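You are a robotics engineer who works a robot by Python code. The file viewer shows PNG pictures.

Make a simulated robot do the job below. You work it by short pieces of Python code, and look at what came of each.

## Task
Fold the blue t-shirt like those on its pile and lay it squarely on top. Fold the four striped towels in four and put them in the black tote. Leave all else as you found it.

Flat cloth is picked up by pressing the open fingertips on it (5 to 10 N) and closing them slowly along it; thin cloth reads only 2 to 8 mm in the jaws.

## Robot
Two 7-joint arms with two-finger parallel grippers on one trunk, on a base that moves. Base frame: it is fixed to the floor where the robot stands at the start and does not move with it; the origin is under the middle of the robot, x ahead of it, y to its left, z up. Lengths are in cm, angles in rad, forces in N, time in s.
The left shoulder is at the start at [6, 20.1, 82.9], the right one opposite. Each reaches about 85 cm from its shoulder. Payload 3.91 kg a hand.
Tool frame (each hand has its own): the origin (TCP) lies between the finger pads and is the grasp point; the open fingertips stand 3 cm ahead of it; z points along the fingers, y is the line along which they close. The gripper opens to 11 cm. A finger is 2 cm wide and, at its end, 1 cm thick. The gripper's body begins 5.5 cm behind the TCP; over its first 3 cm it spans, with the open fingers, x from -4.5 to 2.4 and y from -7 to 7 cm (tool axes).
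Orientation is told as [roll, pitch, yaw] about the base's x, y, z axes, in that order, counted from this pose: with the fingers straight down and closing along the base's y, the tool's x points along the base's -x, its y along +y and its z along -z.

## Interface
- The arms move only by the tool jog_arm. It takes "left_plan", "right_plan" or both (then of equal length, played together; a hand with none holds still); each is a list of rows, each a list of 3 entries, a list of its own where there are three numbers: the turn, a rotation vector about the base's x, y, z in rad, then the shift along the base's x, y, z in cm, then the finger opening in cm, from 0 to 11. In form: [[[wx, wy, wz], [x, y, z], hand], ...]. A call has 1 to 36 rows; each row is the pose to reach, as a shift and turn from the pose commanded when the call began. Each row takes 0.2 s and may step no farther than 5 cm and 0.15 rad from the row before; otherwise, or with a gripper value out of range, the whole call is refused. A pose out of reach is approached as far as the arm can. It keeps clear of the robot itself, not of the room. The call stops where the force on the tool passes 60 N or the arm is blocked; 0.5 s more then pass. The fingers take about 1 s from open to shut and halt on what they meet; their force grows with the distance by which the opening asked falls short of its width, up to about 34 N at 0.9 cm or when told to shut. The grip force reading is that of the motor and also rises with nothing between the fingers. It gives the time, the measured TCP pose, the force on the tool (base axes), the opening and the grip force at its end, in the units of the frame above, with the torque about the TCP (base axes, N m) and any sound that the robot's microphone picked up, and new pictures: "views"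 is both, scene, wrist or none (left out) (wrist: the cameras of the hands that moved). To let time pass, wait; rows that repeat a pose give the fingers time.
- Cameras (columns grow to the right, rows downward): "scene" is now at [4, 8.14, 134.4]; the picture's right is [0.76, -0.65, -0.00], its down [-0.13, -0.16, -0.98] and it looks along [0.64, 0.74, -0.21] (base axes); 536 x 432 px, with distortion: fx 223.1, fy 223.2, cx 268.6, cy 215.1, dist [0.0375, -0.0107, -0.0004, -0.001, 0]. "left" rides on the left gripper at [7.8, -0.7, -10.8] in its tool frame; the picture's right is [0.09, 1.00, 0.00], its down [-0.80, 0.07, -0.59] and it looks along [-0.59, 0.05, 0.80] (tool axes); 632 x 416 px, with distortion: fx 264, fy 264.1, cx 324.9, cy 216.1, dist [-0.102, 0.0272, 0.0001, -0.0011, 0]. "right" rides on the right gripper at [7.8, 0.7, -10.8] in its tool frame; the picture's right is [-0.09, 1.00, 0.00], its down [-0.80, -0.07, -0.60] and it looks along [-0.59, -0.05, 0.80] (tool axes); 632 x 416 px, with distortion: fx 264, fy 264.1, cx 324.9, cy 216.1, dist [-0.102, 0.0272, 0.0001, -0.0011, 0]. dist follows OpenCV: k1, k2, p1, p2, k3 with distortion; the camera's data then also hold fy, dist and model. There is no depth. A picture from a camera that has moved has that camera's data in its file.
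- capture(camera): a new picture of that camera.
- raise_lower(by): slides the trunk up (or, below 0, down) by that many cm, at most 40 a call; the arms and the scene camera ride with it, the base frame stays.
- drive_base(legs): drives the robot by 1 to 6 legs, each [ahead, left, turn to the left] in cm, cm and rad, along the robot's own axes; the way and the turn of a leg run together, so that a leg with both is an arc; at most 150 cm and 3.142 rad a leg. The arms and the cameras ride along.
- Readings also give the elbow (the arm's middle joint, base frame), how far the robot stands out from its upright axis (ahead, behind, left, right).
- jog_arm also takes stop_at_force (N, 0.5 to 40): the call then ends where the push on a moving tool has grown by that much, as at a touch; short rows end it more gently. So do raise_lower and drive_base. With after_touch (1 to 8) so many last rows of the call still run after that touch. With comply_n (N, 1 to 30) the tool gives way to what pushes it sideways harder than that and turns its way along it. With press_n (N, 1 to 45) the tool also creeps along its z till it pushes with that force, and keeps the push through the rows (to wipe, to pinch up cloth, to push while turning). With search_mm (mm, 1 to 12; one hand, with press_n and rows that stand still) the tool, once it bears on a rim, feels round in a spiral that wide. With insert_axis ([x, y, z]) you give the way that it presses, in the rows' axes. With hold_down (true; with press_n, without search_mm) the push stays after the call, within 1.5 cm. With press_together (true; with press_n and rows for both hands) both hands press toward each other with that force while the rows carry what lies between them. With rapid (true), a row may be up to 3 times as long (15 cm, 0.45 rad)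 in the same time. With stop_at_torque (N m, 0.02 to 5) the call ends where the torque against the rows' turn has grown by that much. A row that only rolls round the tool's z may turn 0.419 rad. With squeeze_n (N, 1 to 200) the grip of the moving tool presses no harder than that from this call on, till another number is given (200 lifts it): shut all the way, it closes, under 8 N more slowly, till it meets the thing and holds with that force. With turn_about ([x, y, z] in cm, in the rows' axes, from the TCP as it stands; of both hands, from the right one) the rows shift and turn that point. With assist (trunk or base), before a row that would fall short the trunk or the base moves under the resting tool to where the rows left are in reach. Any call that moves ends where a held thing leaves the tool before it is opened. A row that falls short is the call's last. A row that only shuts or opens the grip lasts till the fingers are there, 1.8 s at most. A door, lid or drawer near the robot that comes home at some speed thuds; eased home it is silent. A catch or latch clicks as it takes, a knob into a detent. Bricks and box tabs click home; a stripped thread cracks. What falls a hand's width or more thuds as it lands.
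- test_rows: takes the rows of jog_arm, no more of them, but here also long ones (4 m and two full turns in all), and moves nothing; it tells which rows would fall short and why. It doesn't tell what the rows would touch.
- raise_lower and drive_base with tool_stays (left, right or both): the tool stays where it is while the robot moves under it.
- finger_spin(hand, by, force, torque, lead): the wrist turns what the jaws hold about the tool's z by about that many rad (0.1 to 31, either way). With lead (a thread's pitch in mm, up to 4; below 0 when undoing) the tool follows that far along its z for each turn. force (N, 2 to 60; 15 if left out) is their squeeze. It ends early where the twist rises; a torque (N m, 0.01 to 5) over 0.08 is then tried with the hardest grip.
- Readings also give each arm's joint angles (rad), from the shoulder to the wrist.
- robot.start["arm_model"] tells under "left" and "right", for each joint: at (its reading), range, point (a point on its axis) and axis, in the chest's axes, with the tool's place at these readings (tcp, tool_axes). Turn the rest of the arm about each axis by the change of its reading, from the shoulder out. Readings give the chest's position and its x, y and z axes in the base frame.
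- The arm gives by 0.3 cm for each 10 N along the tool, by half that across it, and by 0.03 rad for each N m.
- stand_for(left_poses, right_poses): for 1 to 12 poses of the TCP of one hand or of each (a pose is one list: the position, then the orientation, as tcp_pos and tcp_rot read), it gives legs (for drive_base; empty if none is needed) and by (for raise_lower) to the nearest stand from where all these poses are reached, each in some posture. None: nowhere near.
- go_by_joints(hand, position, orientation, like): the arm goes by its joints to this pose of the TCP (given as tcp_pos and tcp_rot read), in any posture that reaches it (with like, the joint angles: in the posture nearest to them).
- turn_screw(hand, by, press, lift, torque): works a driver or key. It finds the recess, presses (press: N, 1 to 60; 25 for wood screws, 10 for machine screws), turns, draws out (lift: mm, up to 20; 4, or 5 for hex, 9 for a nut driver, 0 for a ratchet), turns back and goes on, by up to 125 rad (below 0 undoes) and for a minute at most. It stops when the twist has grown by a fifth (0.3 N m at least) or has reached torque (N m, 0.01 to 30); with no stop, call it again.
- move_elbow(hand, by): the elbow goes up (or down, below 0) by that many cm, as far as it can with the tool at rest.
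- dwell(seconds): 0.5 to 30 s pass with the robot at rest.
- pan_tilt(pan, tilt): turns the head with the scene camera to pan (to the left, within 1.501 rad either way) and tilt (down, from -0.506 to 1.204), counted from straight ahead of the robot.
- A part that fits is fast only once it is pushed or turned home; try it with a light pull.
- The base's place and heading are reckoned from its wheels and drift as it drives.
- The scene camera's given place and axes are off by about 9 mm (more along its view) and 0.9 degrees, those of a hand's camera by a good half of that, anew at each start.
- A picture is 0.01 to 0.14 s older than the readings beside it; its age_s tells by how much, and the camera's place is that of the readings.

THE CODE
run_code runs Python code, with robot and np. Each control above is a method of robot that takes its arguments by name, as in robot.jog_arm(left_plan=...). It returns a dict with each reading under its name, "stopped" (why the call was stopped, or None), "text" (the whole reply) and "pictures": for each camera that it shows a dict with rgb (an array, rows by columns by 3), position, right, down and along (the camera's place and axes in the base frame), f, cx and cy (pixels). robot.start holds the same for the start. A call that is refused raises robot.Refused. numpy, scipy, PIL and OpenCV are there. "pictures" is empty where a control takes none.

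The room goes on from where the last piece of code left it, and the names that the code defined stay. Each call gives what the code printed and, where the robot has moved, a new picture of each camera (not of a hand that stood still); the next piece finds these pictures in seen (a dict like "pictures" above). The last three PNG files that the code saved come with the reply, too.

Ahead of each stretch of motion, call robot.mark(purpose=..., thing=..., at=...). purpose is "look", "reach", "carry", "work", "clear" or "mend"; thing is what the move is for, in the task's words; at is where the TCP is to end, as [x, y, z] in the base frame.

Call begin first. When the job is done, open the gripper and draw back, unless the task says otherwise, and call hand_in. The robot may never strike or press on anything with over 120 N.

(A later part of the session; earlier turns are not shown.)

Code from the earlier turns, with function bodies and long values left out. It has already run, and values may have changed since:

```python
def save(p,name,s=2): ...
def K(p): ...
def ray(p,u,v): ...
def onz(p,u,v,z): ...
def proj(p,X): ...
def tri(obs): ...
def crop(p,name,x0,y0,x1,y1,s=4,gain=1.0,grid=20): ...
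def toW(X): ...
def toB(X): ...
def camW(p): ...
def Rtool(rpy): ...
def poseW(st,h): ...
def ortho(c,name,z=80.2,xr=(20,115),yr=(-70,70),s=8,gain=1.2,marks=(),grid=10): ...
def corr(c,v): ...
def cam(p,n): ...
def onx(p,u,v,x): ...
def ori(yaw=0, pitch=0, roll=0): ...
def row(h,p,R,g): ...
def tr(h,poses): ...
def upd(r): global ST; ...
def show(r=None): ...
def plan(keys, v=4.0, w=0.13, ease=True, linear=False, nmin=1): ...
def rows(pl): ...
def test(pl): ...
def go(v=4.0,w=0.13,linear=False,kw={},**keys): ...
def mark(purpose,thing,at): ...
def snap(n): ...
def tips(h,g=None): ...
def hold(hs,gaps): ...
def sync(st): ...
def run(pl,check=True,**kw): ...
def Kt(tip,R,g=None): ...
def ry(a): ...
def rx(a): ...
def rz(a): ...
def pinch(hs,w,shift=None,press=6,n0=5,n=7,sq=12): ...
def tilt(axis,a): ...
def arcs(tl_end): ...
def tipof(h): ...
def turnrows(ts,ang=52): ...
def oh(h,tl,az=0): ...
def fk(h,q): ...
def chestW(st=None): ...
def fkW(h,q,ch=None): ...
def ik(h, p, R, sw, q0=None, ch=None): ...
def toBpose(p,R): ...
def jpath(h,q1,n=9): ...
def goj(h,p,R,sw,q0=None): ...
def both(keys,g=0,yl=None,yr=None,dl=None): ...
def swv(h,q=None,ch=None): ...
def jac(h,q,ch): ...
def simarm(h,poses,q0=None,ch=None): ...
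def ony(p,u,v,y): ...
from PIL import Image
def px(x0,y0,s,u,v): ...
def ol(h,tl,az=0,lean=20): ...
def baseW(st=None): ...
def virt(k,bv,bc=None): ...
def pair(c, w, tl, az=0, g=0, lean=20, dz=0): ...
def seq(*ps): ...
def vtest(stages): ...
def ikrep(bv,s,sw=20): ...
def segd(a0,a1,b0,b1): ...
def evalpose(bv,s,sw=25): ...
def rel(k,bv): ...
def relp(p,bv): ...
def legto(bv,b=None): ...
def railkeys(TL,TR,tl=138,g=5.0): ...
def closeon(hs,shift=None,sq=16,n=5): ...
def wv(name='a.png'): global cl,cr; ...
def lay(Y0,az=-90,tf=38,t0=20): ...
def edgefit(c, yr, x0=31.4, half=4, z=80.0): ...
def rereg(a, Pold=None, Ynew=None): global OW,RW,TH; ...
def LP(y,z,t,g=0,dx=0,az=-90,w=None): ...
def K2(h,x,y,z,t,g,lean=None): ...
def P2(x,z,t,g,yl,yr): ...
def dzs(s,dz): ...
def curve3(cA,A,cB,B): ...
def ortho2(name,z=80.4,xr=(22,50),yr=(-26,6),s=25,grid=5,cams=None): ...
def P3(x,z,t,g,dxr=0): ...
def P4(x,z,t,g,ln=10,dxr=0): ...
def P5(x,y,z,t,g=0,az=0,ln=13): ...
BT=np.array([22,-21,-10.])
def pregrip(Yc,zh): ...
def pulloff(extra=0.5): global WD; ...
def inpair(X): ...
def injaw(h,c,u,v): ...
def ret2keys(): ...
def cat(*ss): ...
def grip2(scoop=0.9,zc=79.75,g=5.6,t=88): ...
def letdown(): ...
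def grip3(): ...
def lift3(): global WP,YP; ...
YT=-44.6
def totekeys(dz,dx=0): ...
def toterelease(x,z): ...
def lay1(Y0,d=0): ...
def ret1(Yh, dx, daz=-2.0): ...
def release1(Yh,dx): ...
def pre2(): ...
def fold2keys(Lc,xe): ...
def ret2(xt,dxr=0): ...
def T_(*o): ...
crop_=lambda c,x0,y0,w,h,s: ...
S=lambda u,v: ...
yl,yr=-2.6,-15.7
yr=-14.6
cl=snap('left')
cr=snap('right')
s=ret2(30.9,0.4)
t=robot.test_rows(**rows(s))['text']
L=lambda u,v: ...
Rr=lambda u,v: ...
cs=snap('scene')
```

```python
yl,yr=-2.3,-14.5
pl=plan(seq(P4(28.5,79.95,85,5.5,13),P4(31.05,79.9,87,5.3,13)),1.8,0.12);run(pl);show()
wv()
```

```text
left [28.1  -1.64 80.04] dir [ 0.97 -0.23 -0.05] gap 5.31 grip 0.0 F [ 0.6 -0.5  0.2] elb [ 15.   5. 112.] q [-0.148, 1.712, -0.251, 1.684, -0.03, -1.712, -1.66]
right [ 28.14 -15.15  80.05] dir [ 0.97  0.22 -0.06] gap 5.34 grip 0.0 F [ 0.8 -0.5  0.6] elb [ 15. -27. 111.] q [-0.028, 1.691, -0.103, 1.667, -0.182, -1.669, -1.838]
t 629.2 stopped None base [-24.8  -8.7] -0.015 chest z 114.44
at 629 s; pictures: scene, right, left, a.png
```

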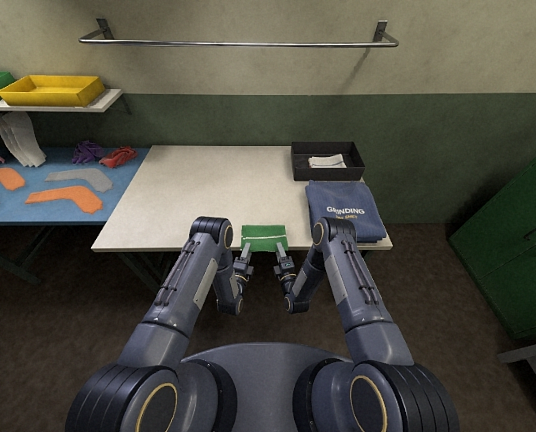

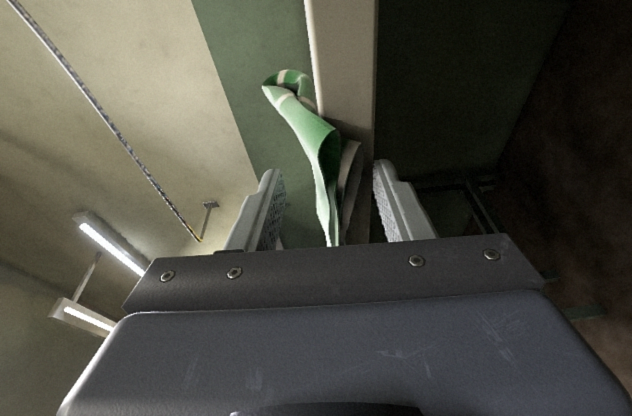

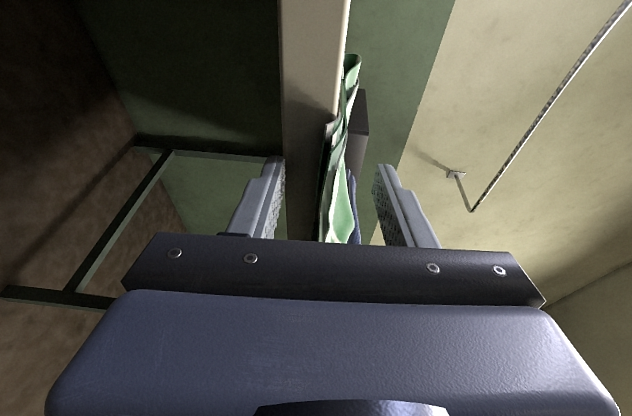

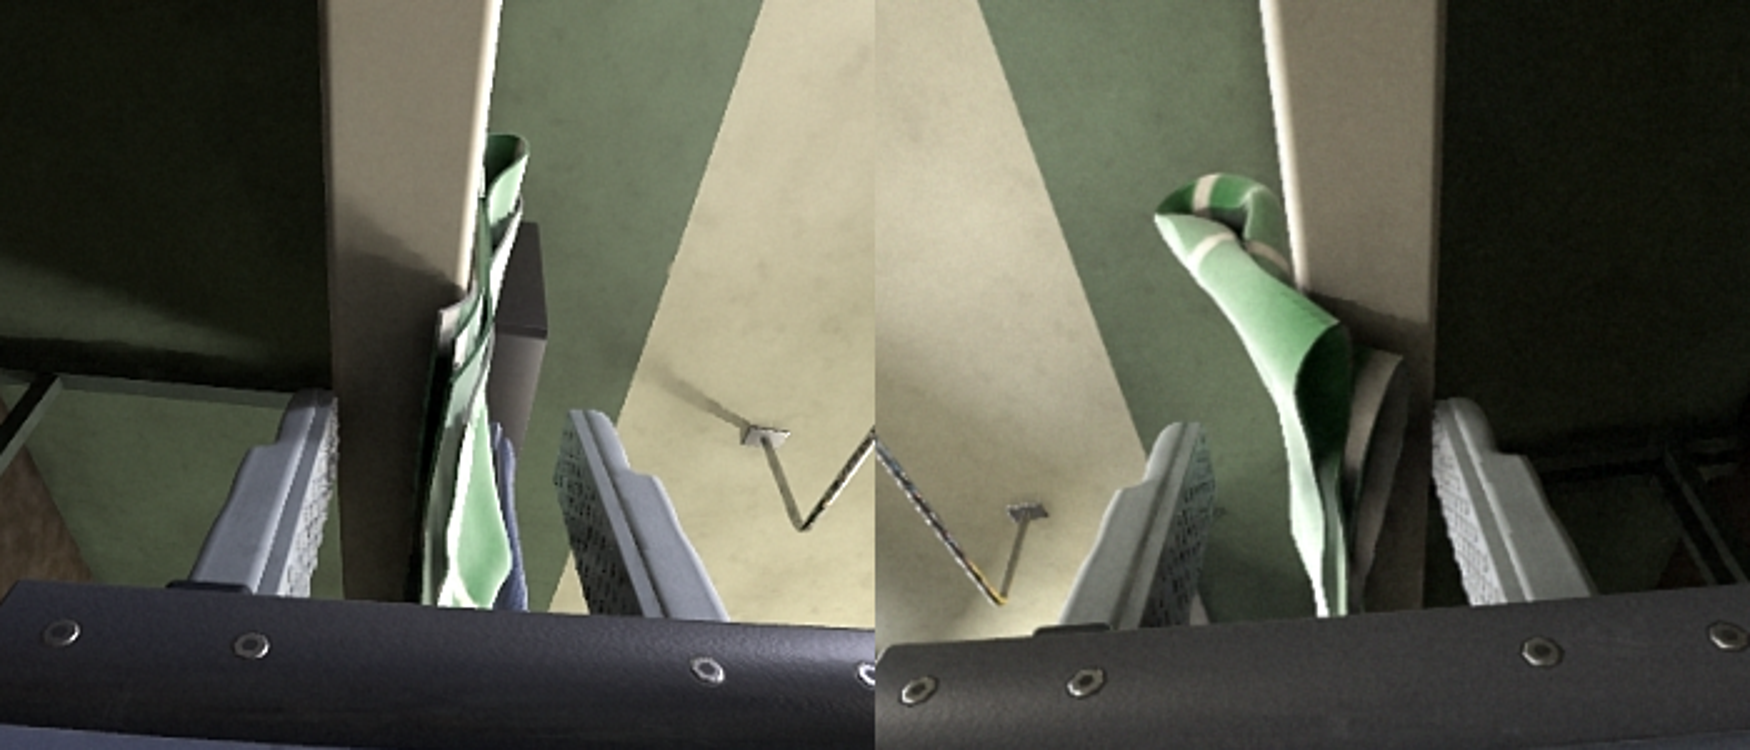

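```python
pl=plan(seq(P4(31.05,80.1,85,3.2,13,-0.15),P4(31.0,80.4,83,1.6,13,-0.2)),1.0,0.1,nmin=4);run(pl)
run(hold(['left','right'],[0]),check=False,squeeze_n=16);show()
wv()
```

```text
left [28.08 -1.65 80.72] dir [ 0.97 -0.22 -0.11] gap 0.46 grip 16.5 F [ 0.7 -0.6  0.2] elb [ 15.   5. 114.] q [-0.162, 1.656, -0.239, 1.742, -0.017, -1.653, -1.656]
right [ 27.87 -15.16  80.8 ] dir [ 0.97  0.23 -0.11] gap 0.46 grip 18.2 F [ 0.8 -0.2  1.1] elb [ 15. -27. 113.] q [-0.037, 1.637, -0.091, 1.731, -0.162, -1.62, -1.834]
t 632.2 stopped None base [-24.8  -8.7] -0.015 chest z 114.44
at 632 s; pictures: scene, right, left, a.png
```

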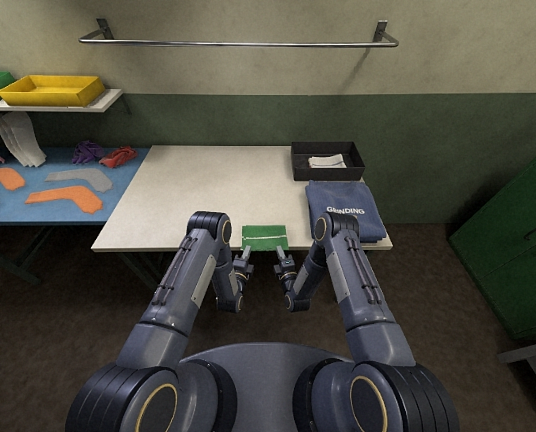

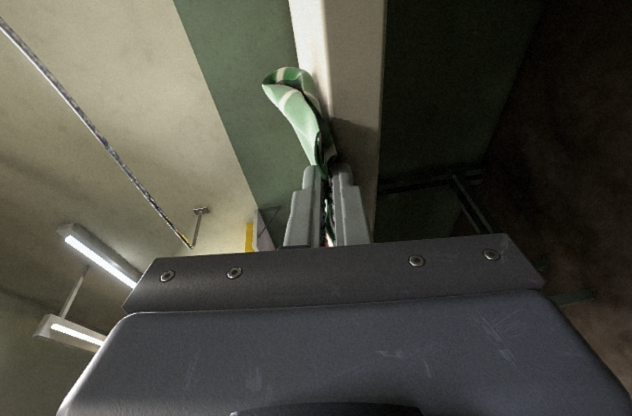

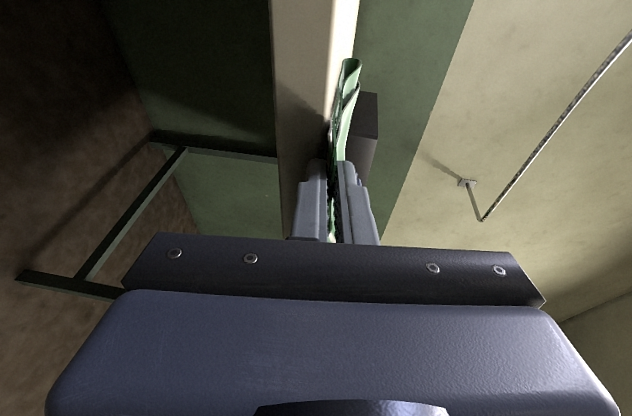

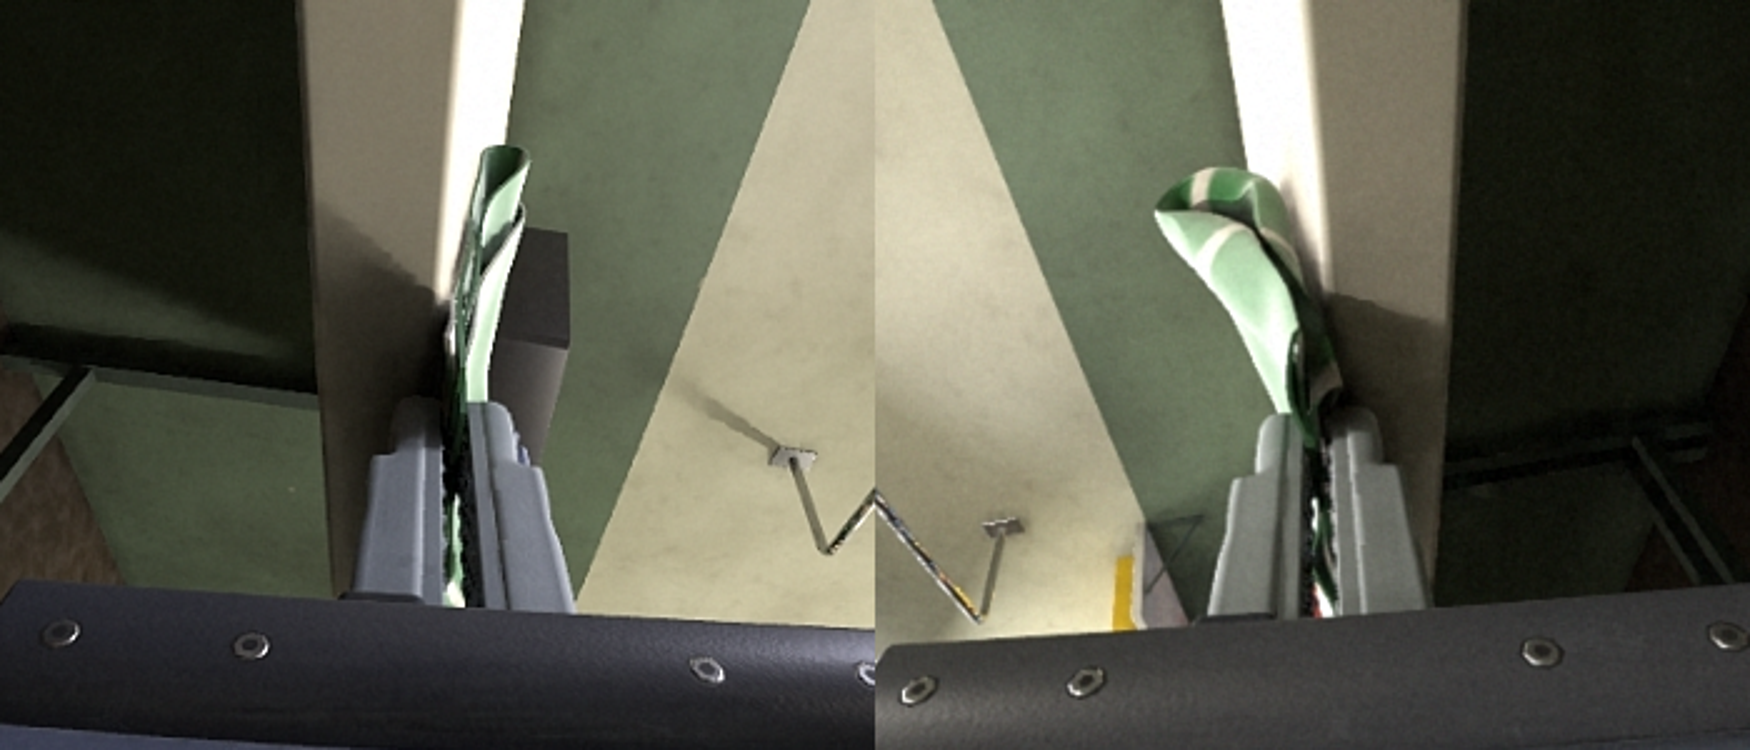

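```python
dz=4.0
mark('carry','green striped towel',[82.4,YT,83.9+dz])
lift3()
wv()
```

```text
left [ 30.36  -1.57 106.69] dir [ 0.41 -0.22 -0.88] gap 0.46 grip 16.0 F [ 0.5 -0.5 -0.2] elb [ -2.  10. 144.] q [-0.614, 0.635, -0.482, 1.724, 0.164, 0.445, -1.541]
right [ 30.37 -15.2  106.65] dir [ 0.41  0.22 -0.88] gap 0.46 grip 18.0 F [0.4 0.4 0.1] elb [ -3. -23. 144.] q [-0.789, 0.731, -0.7, 1.696, 0.506, 0.497, -1.803]
t 634.9 stopped None base [-24.8  -8.7] -0.015 chest z 114.48
at 635 s; pictures: scene, right, left, a.png
```

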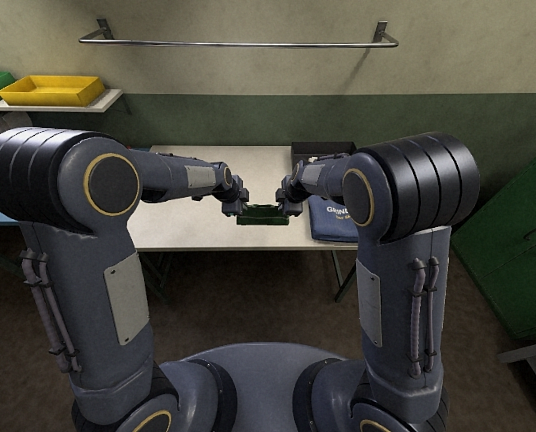

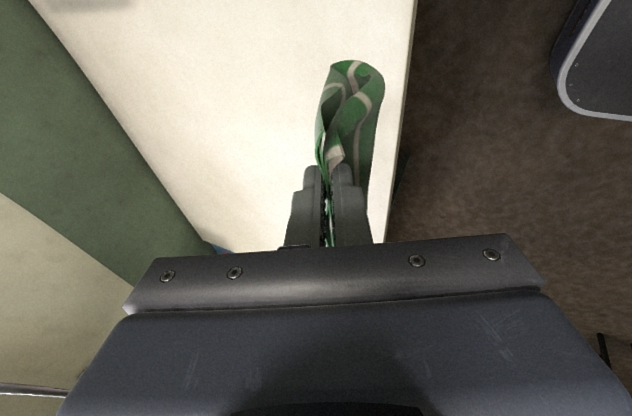

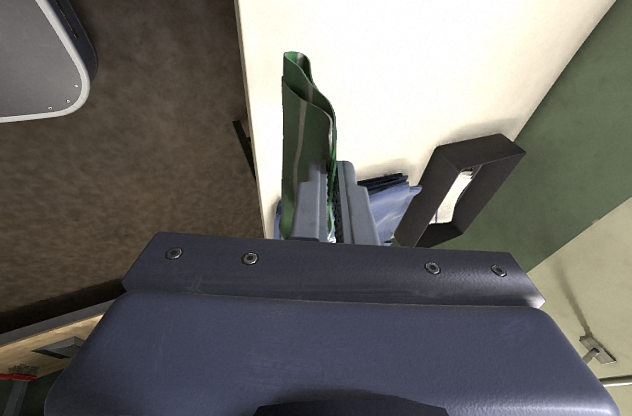

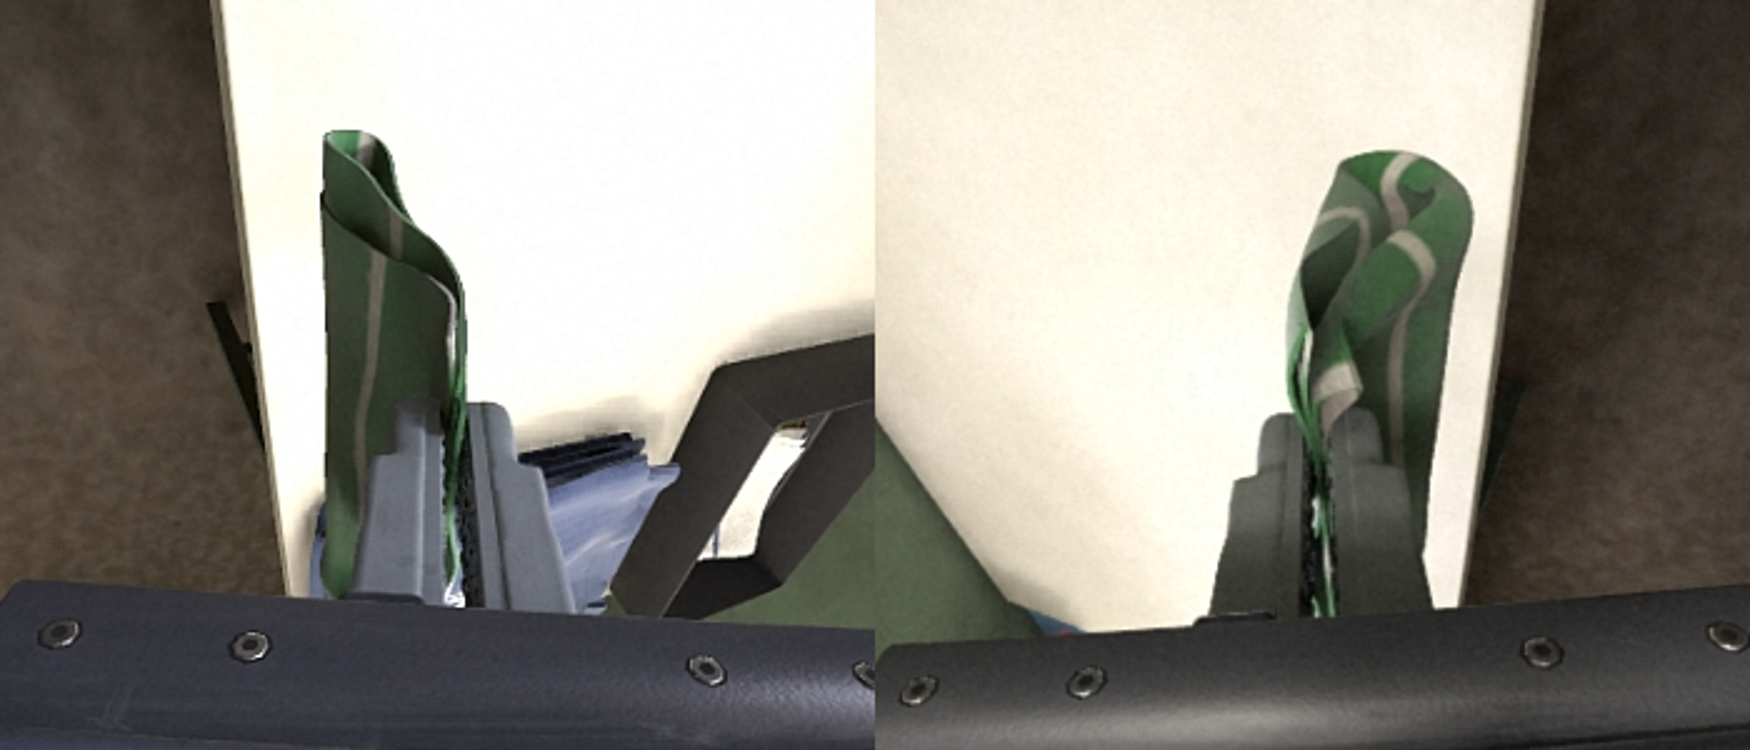

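```python
r=robot.drive_base(legs=[legto(BT)]);upd(r);show()
cs=snap('scene');cl=snap('left');cr=snap('right')
ortho2('o.png',z=89.2,xr=(62,104),yr=(-64,-18),s=14,cams=(cs,cl,cr))
ortho2('p.png',z=83.4,xr=(70,100),yr=(-62,-26),s=16,cams=(cs,cl,cr))
print(robot.test_rows(**rows(totekeys(dz,0.3)))['text'])
```

```text
left [ 78.37 -22.86 106.66] dir [ 0.37 -0.29 -0.88] gap 0.46 grip 16.6 F [ 0.5 -0.7 -0.3] elb [ 48.  -7. 144.] q [-0.614, 0.635, -0.48, 1.728, 0.164, 0.442, -1.541]
right [ 76.24 -36.35 106.58] dir [ 0.44  0.16 -0.88] gap 0.46 grip 18.3 F [0.5 0.3 0. ] elb [ 42. -38. 144.] q [-0.787, 0.731, -0.698, 1.698, 0.506, 0.496, -1.805]
t 639.0 stopped None base [ 22.8 -21. ] -0.175 chest z 114.47
every row is in reach
at 640 s; pictures: scene, right, left, o.png, p.png
```

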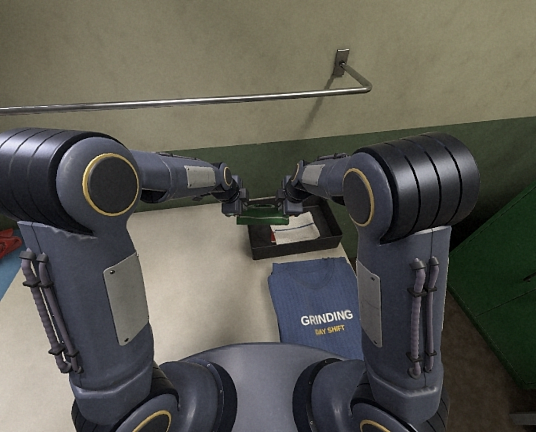

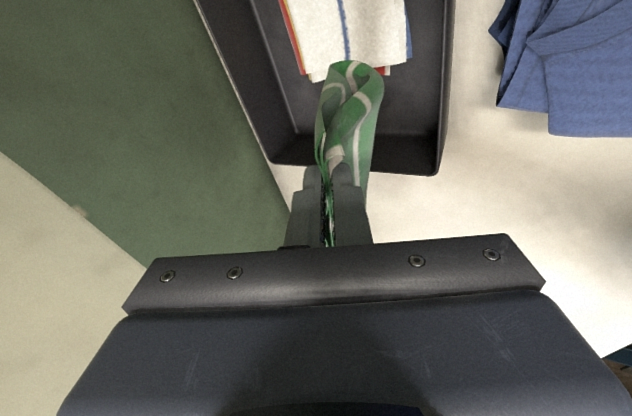

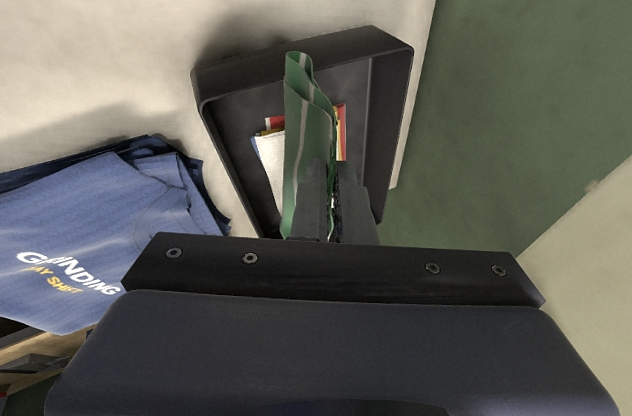

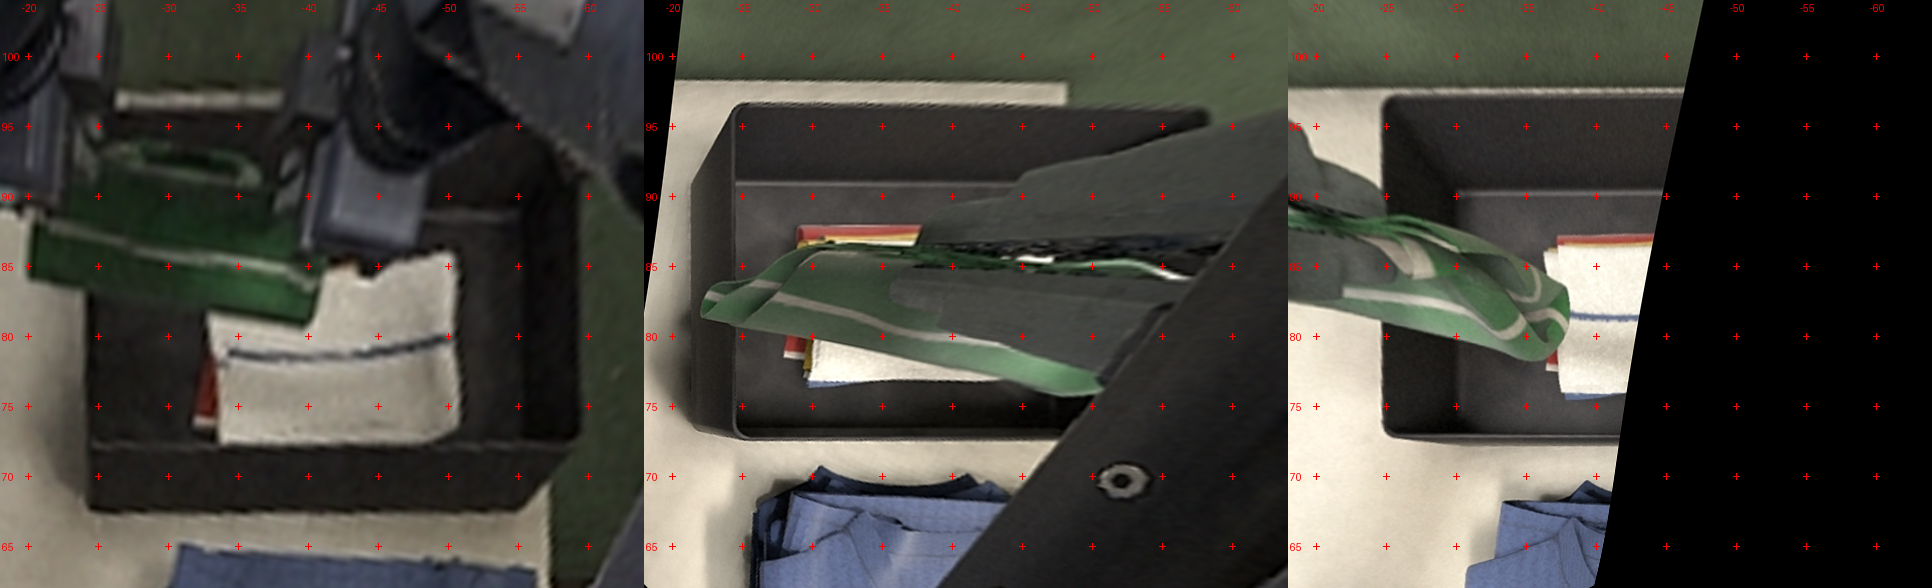

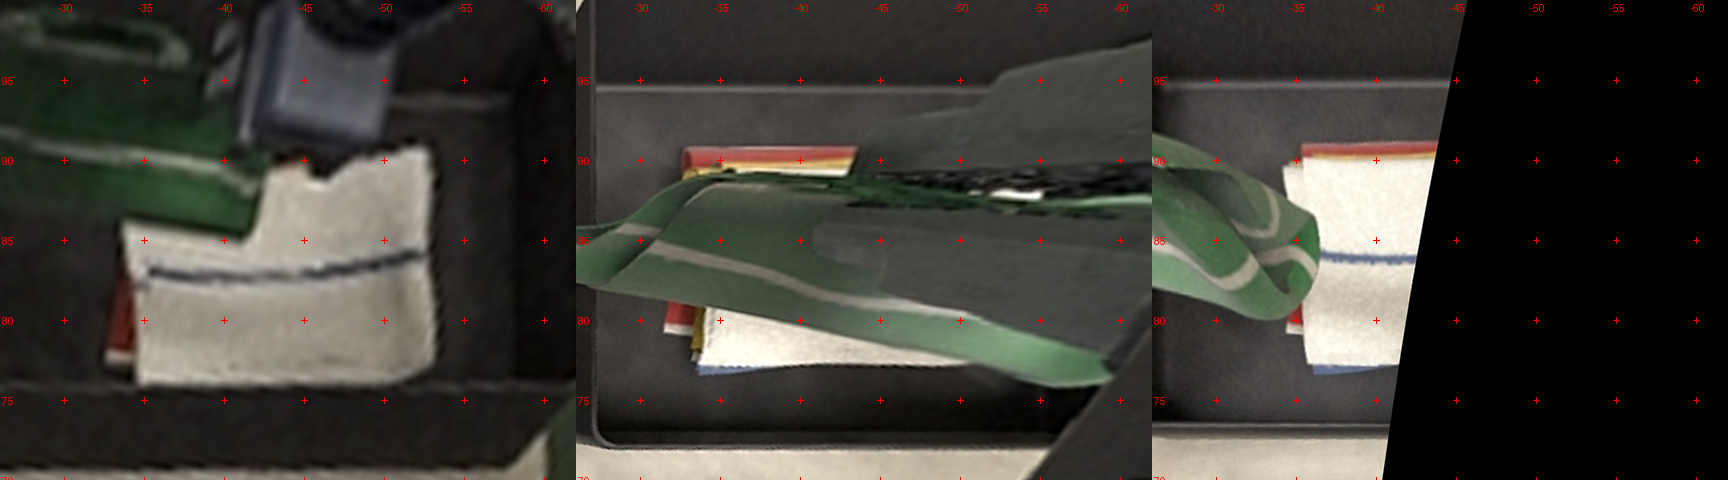

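```python
YT=-44.0;dz=3.9
run(plan(totekeys(dz,0.0),2.6,0.12));show()
wv()
```

```text
left [ 81.56 -37.24  90.61] dir [ 0.25 -0.22 -0.94] gap 0.46 grip 16.1 F [ 0.6 -0.2  0. ] elb [ 56. -21. 130.] q [-0.62, 1.267, -0.436, 1.208, 0.258, 0.525, -1.168]
right [ 81.61 -50.72  90.64] dir [ 0.26  0.22 -0.94] gap 0.46 grip 17.9 F [0.3 0.2 0.1] elb [ 54. -48. 131.] q [-0.148, 1.079, -0.463, 1.25, 0.541, 0.698, -2.241]
t 643.8 stopped None base [ 22.8 -21. ] -0.175 chest z 114.51
at 644 s; pictures: scene, right, left, a.png
```

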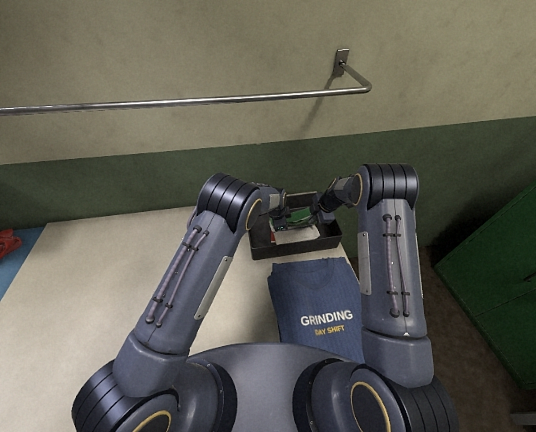

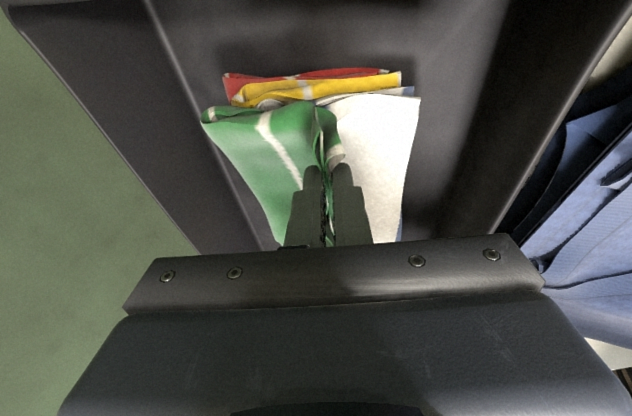

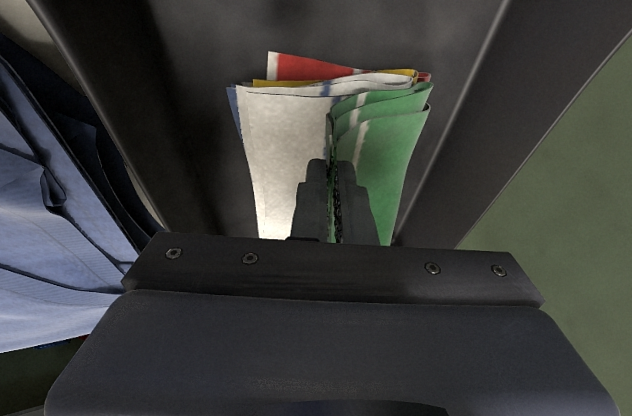

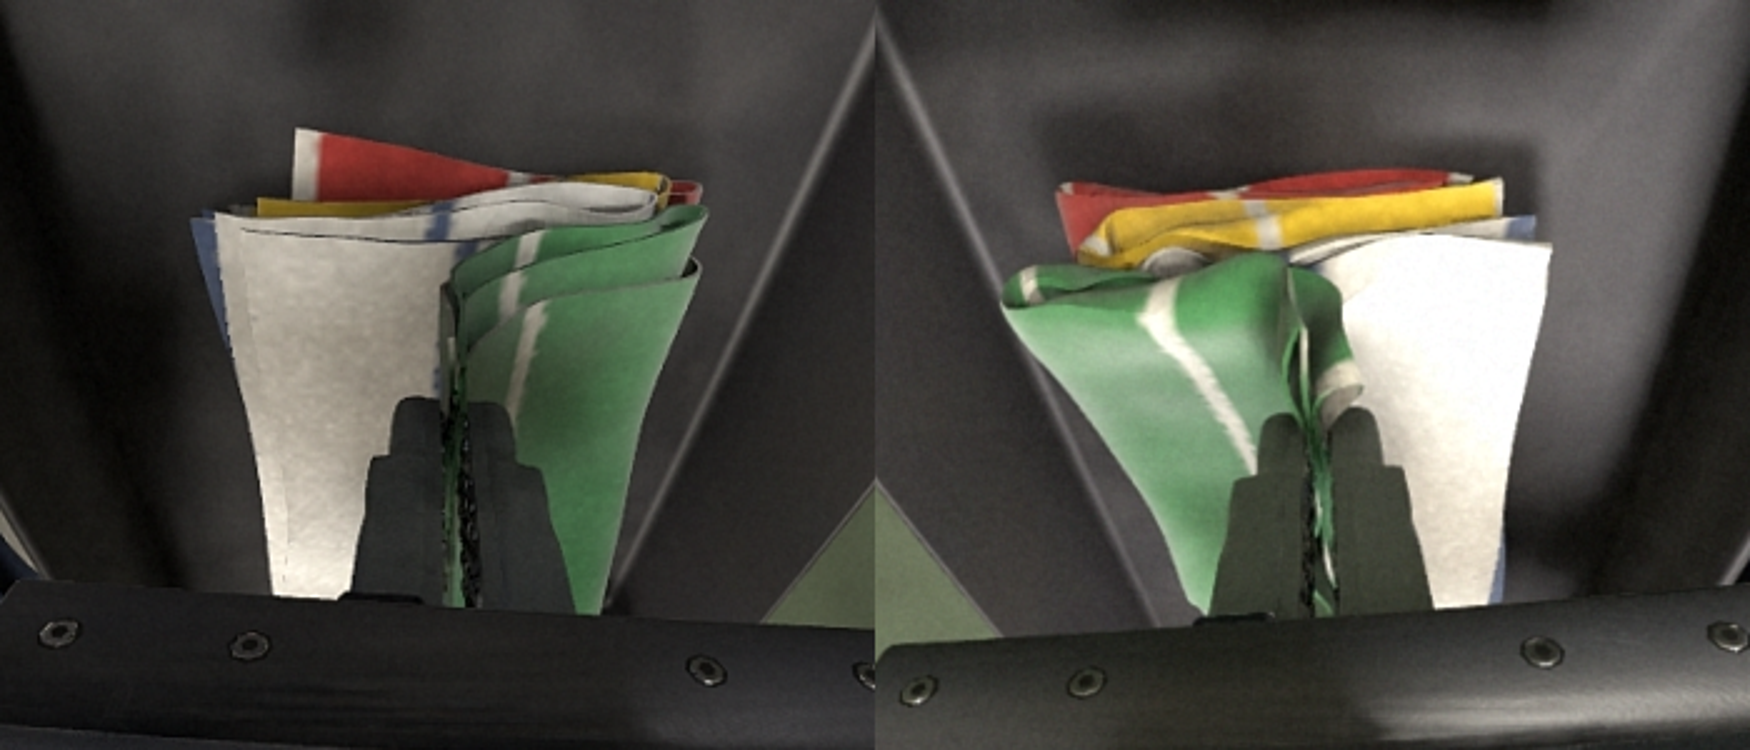

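```python
mark('clear','green striped towel',[78,-40,100])
toterelease(80.9,87.0);show()
wv()
cs=snap('scene')
ortho2('o.png',z=84.2,xr=(70,100),yr=(-62,-26),s=16,cams=(cs,cl,cr))
```

```text
left [ 76.32 -33.25 102.42] dir [ 0.56 -0.22 -0.8 ] gap 5.05 grip 0.1 F [ 0.6 -0.5  0. ] elb [ 44. -19. 141.] q [-0.993, 0.949, -0.682, 1.737, 0.197, 0.148, -1.1]
right [ 76.3  -46.83 102.41] dir [ 0.56  0.22 -0.8 ] gap 4.96 grip 0.0 F [ 0.4  0.1 -0.2] elb [ 43. -52. 141.] q [-0.154, 0.614, -0.229, 1.791, 0.67, 0.25, -2.522]
t 648.1 stopped None base [ 22.8 -21. ] -0.175 chest z 114.45
at 648 s; pictures: scene, right, left, a.png, o.png
```

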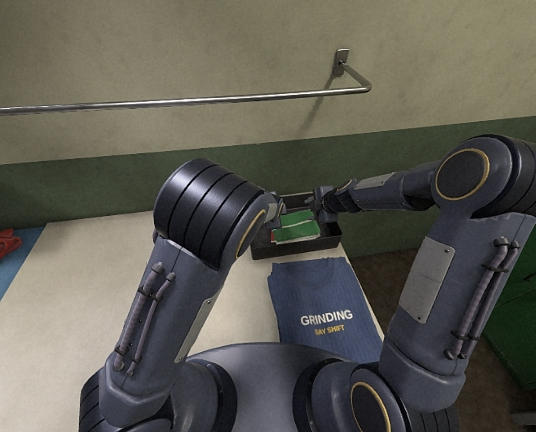

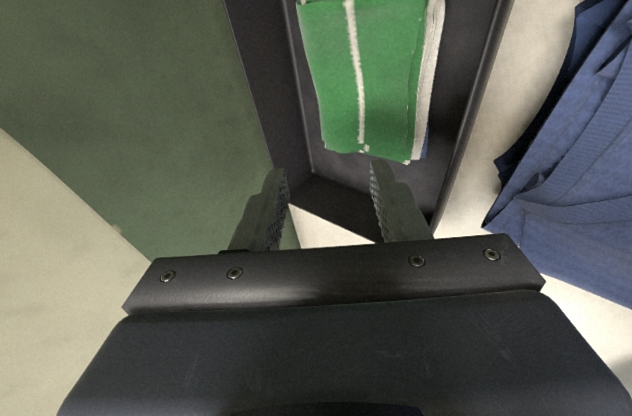

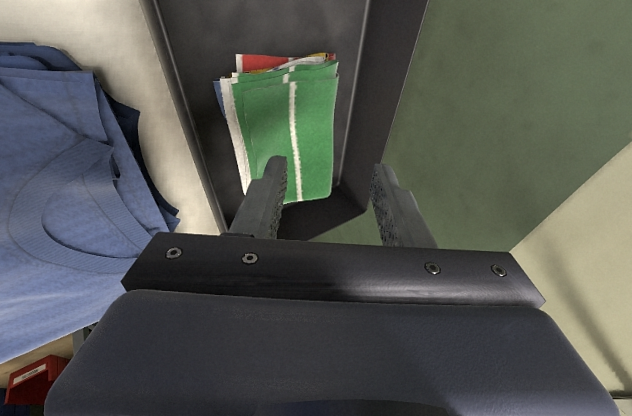

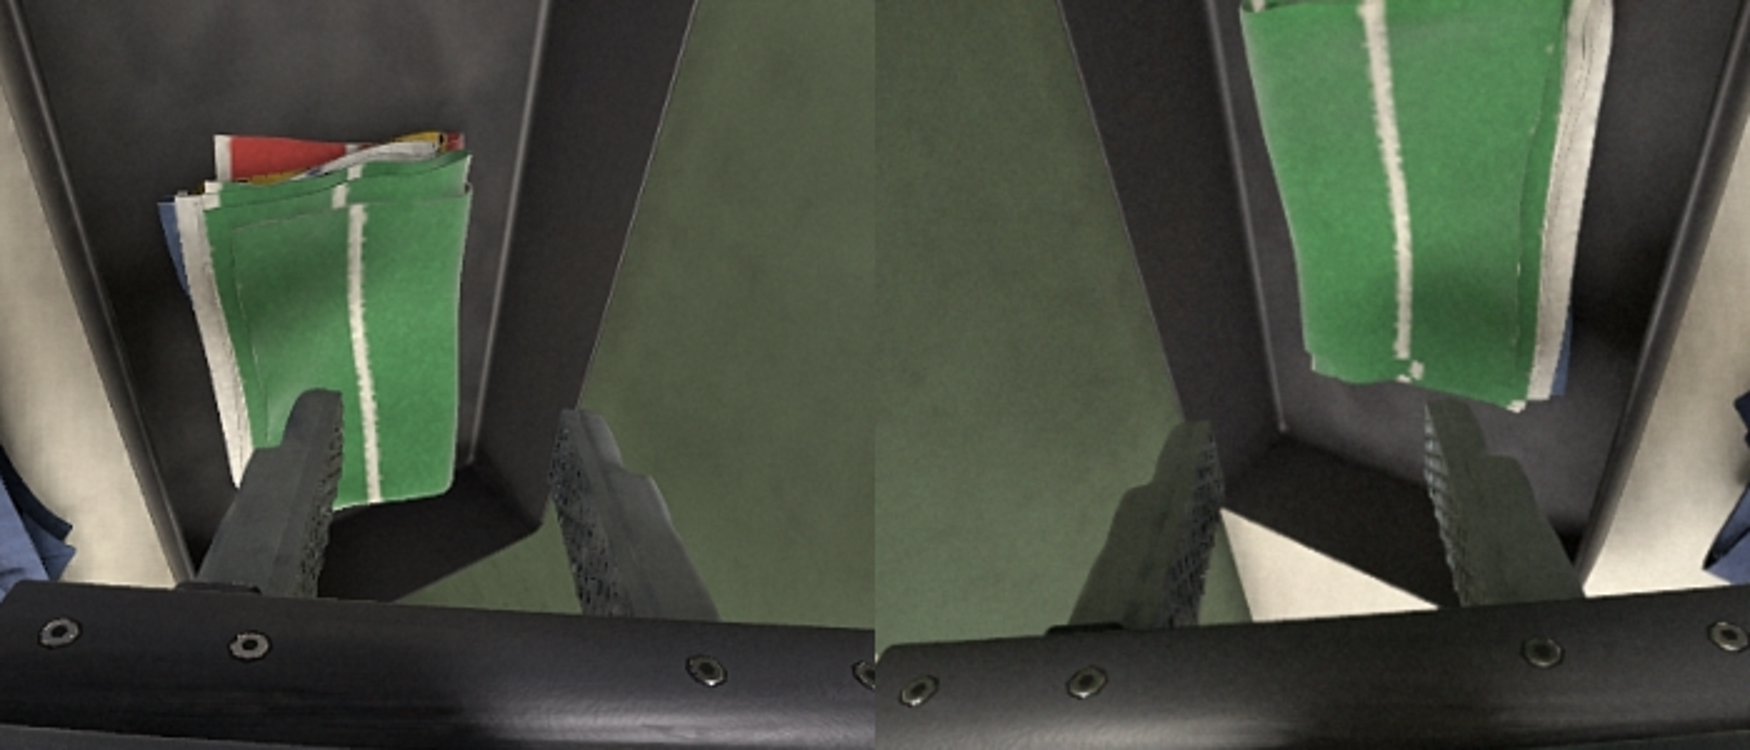

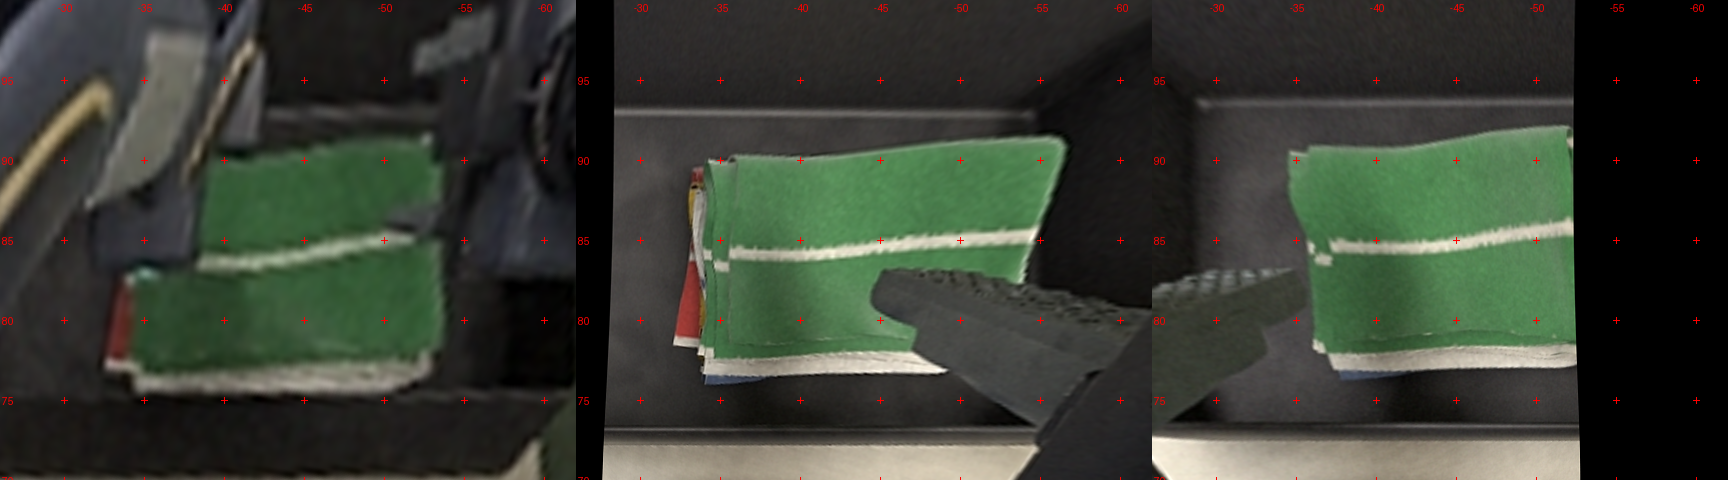

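```python
mark('clear','black tote',[34,-32,102])
r=robot.drive_base(legs=[[-43,0,0]]);upd(r);show()
cs=snap('scene');cl=snap('left');cr=snap('right')
Image.fromarray(cs['rgb']).resize((1608,1296),Image.BICUBIC).save('s.png')
ortho2('o.png',z=86.0,xr=(26,74),yr=(-66,-22),s=14,cams=(cs,cl,cr))
```

```text
left [ 32.48 -25.62 102.41] dir [ 0.56 -0.22 -0.8 ] gap 5.05 grip 0.0 F [ 0.2 -0.3  0.2] elb [  1. -12. 141.] q [-0.99, 0.953, -0.681, 1.731, 0.199, 0.152, -1.101]
right [ 32.46 -39.14 102.42] dir [ 0.56  0.22 -0.8 ] gap 4.96 grip 0.0 F [-0.1  0.   0.3] elb [ -1. -44. 141.] q [-0.154, 0.618, -0.23, 1.787, 0.67, 0.253, -2.52]
t 650.6 stopped None base [-20.9 -13.9] -0.175 chest z 114.44
at 651 s; pictures: scene, right, left, s.png, o.png
```

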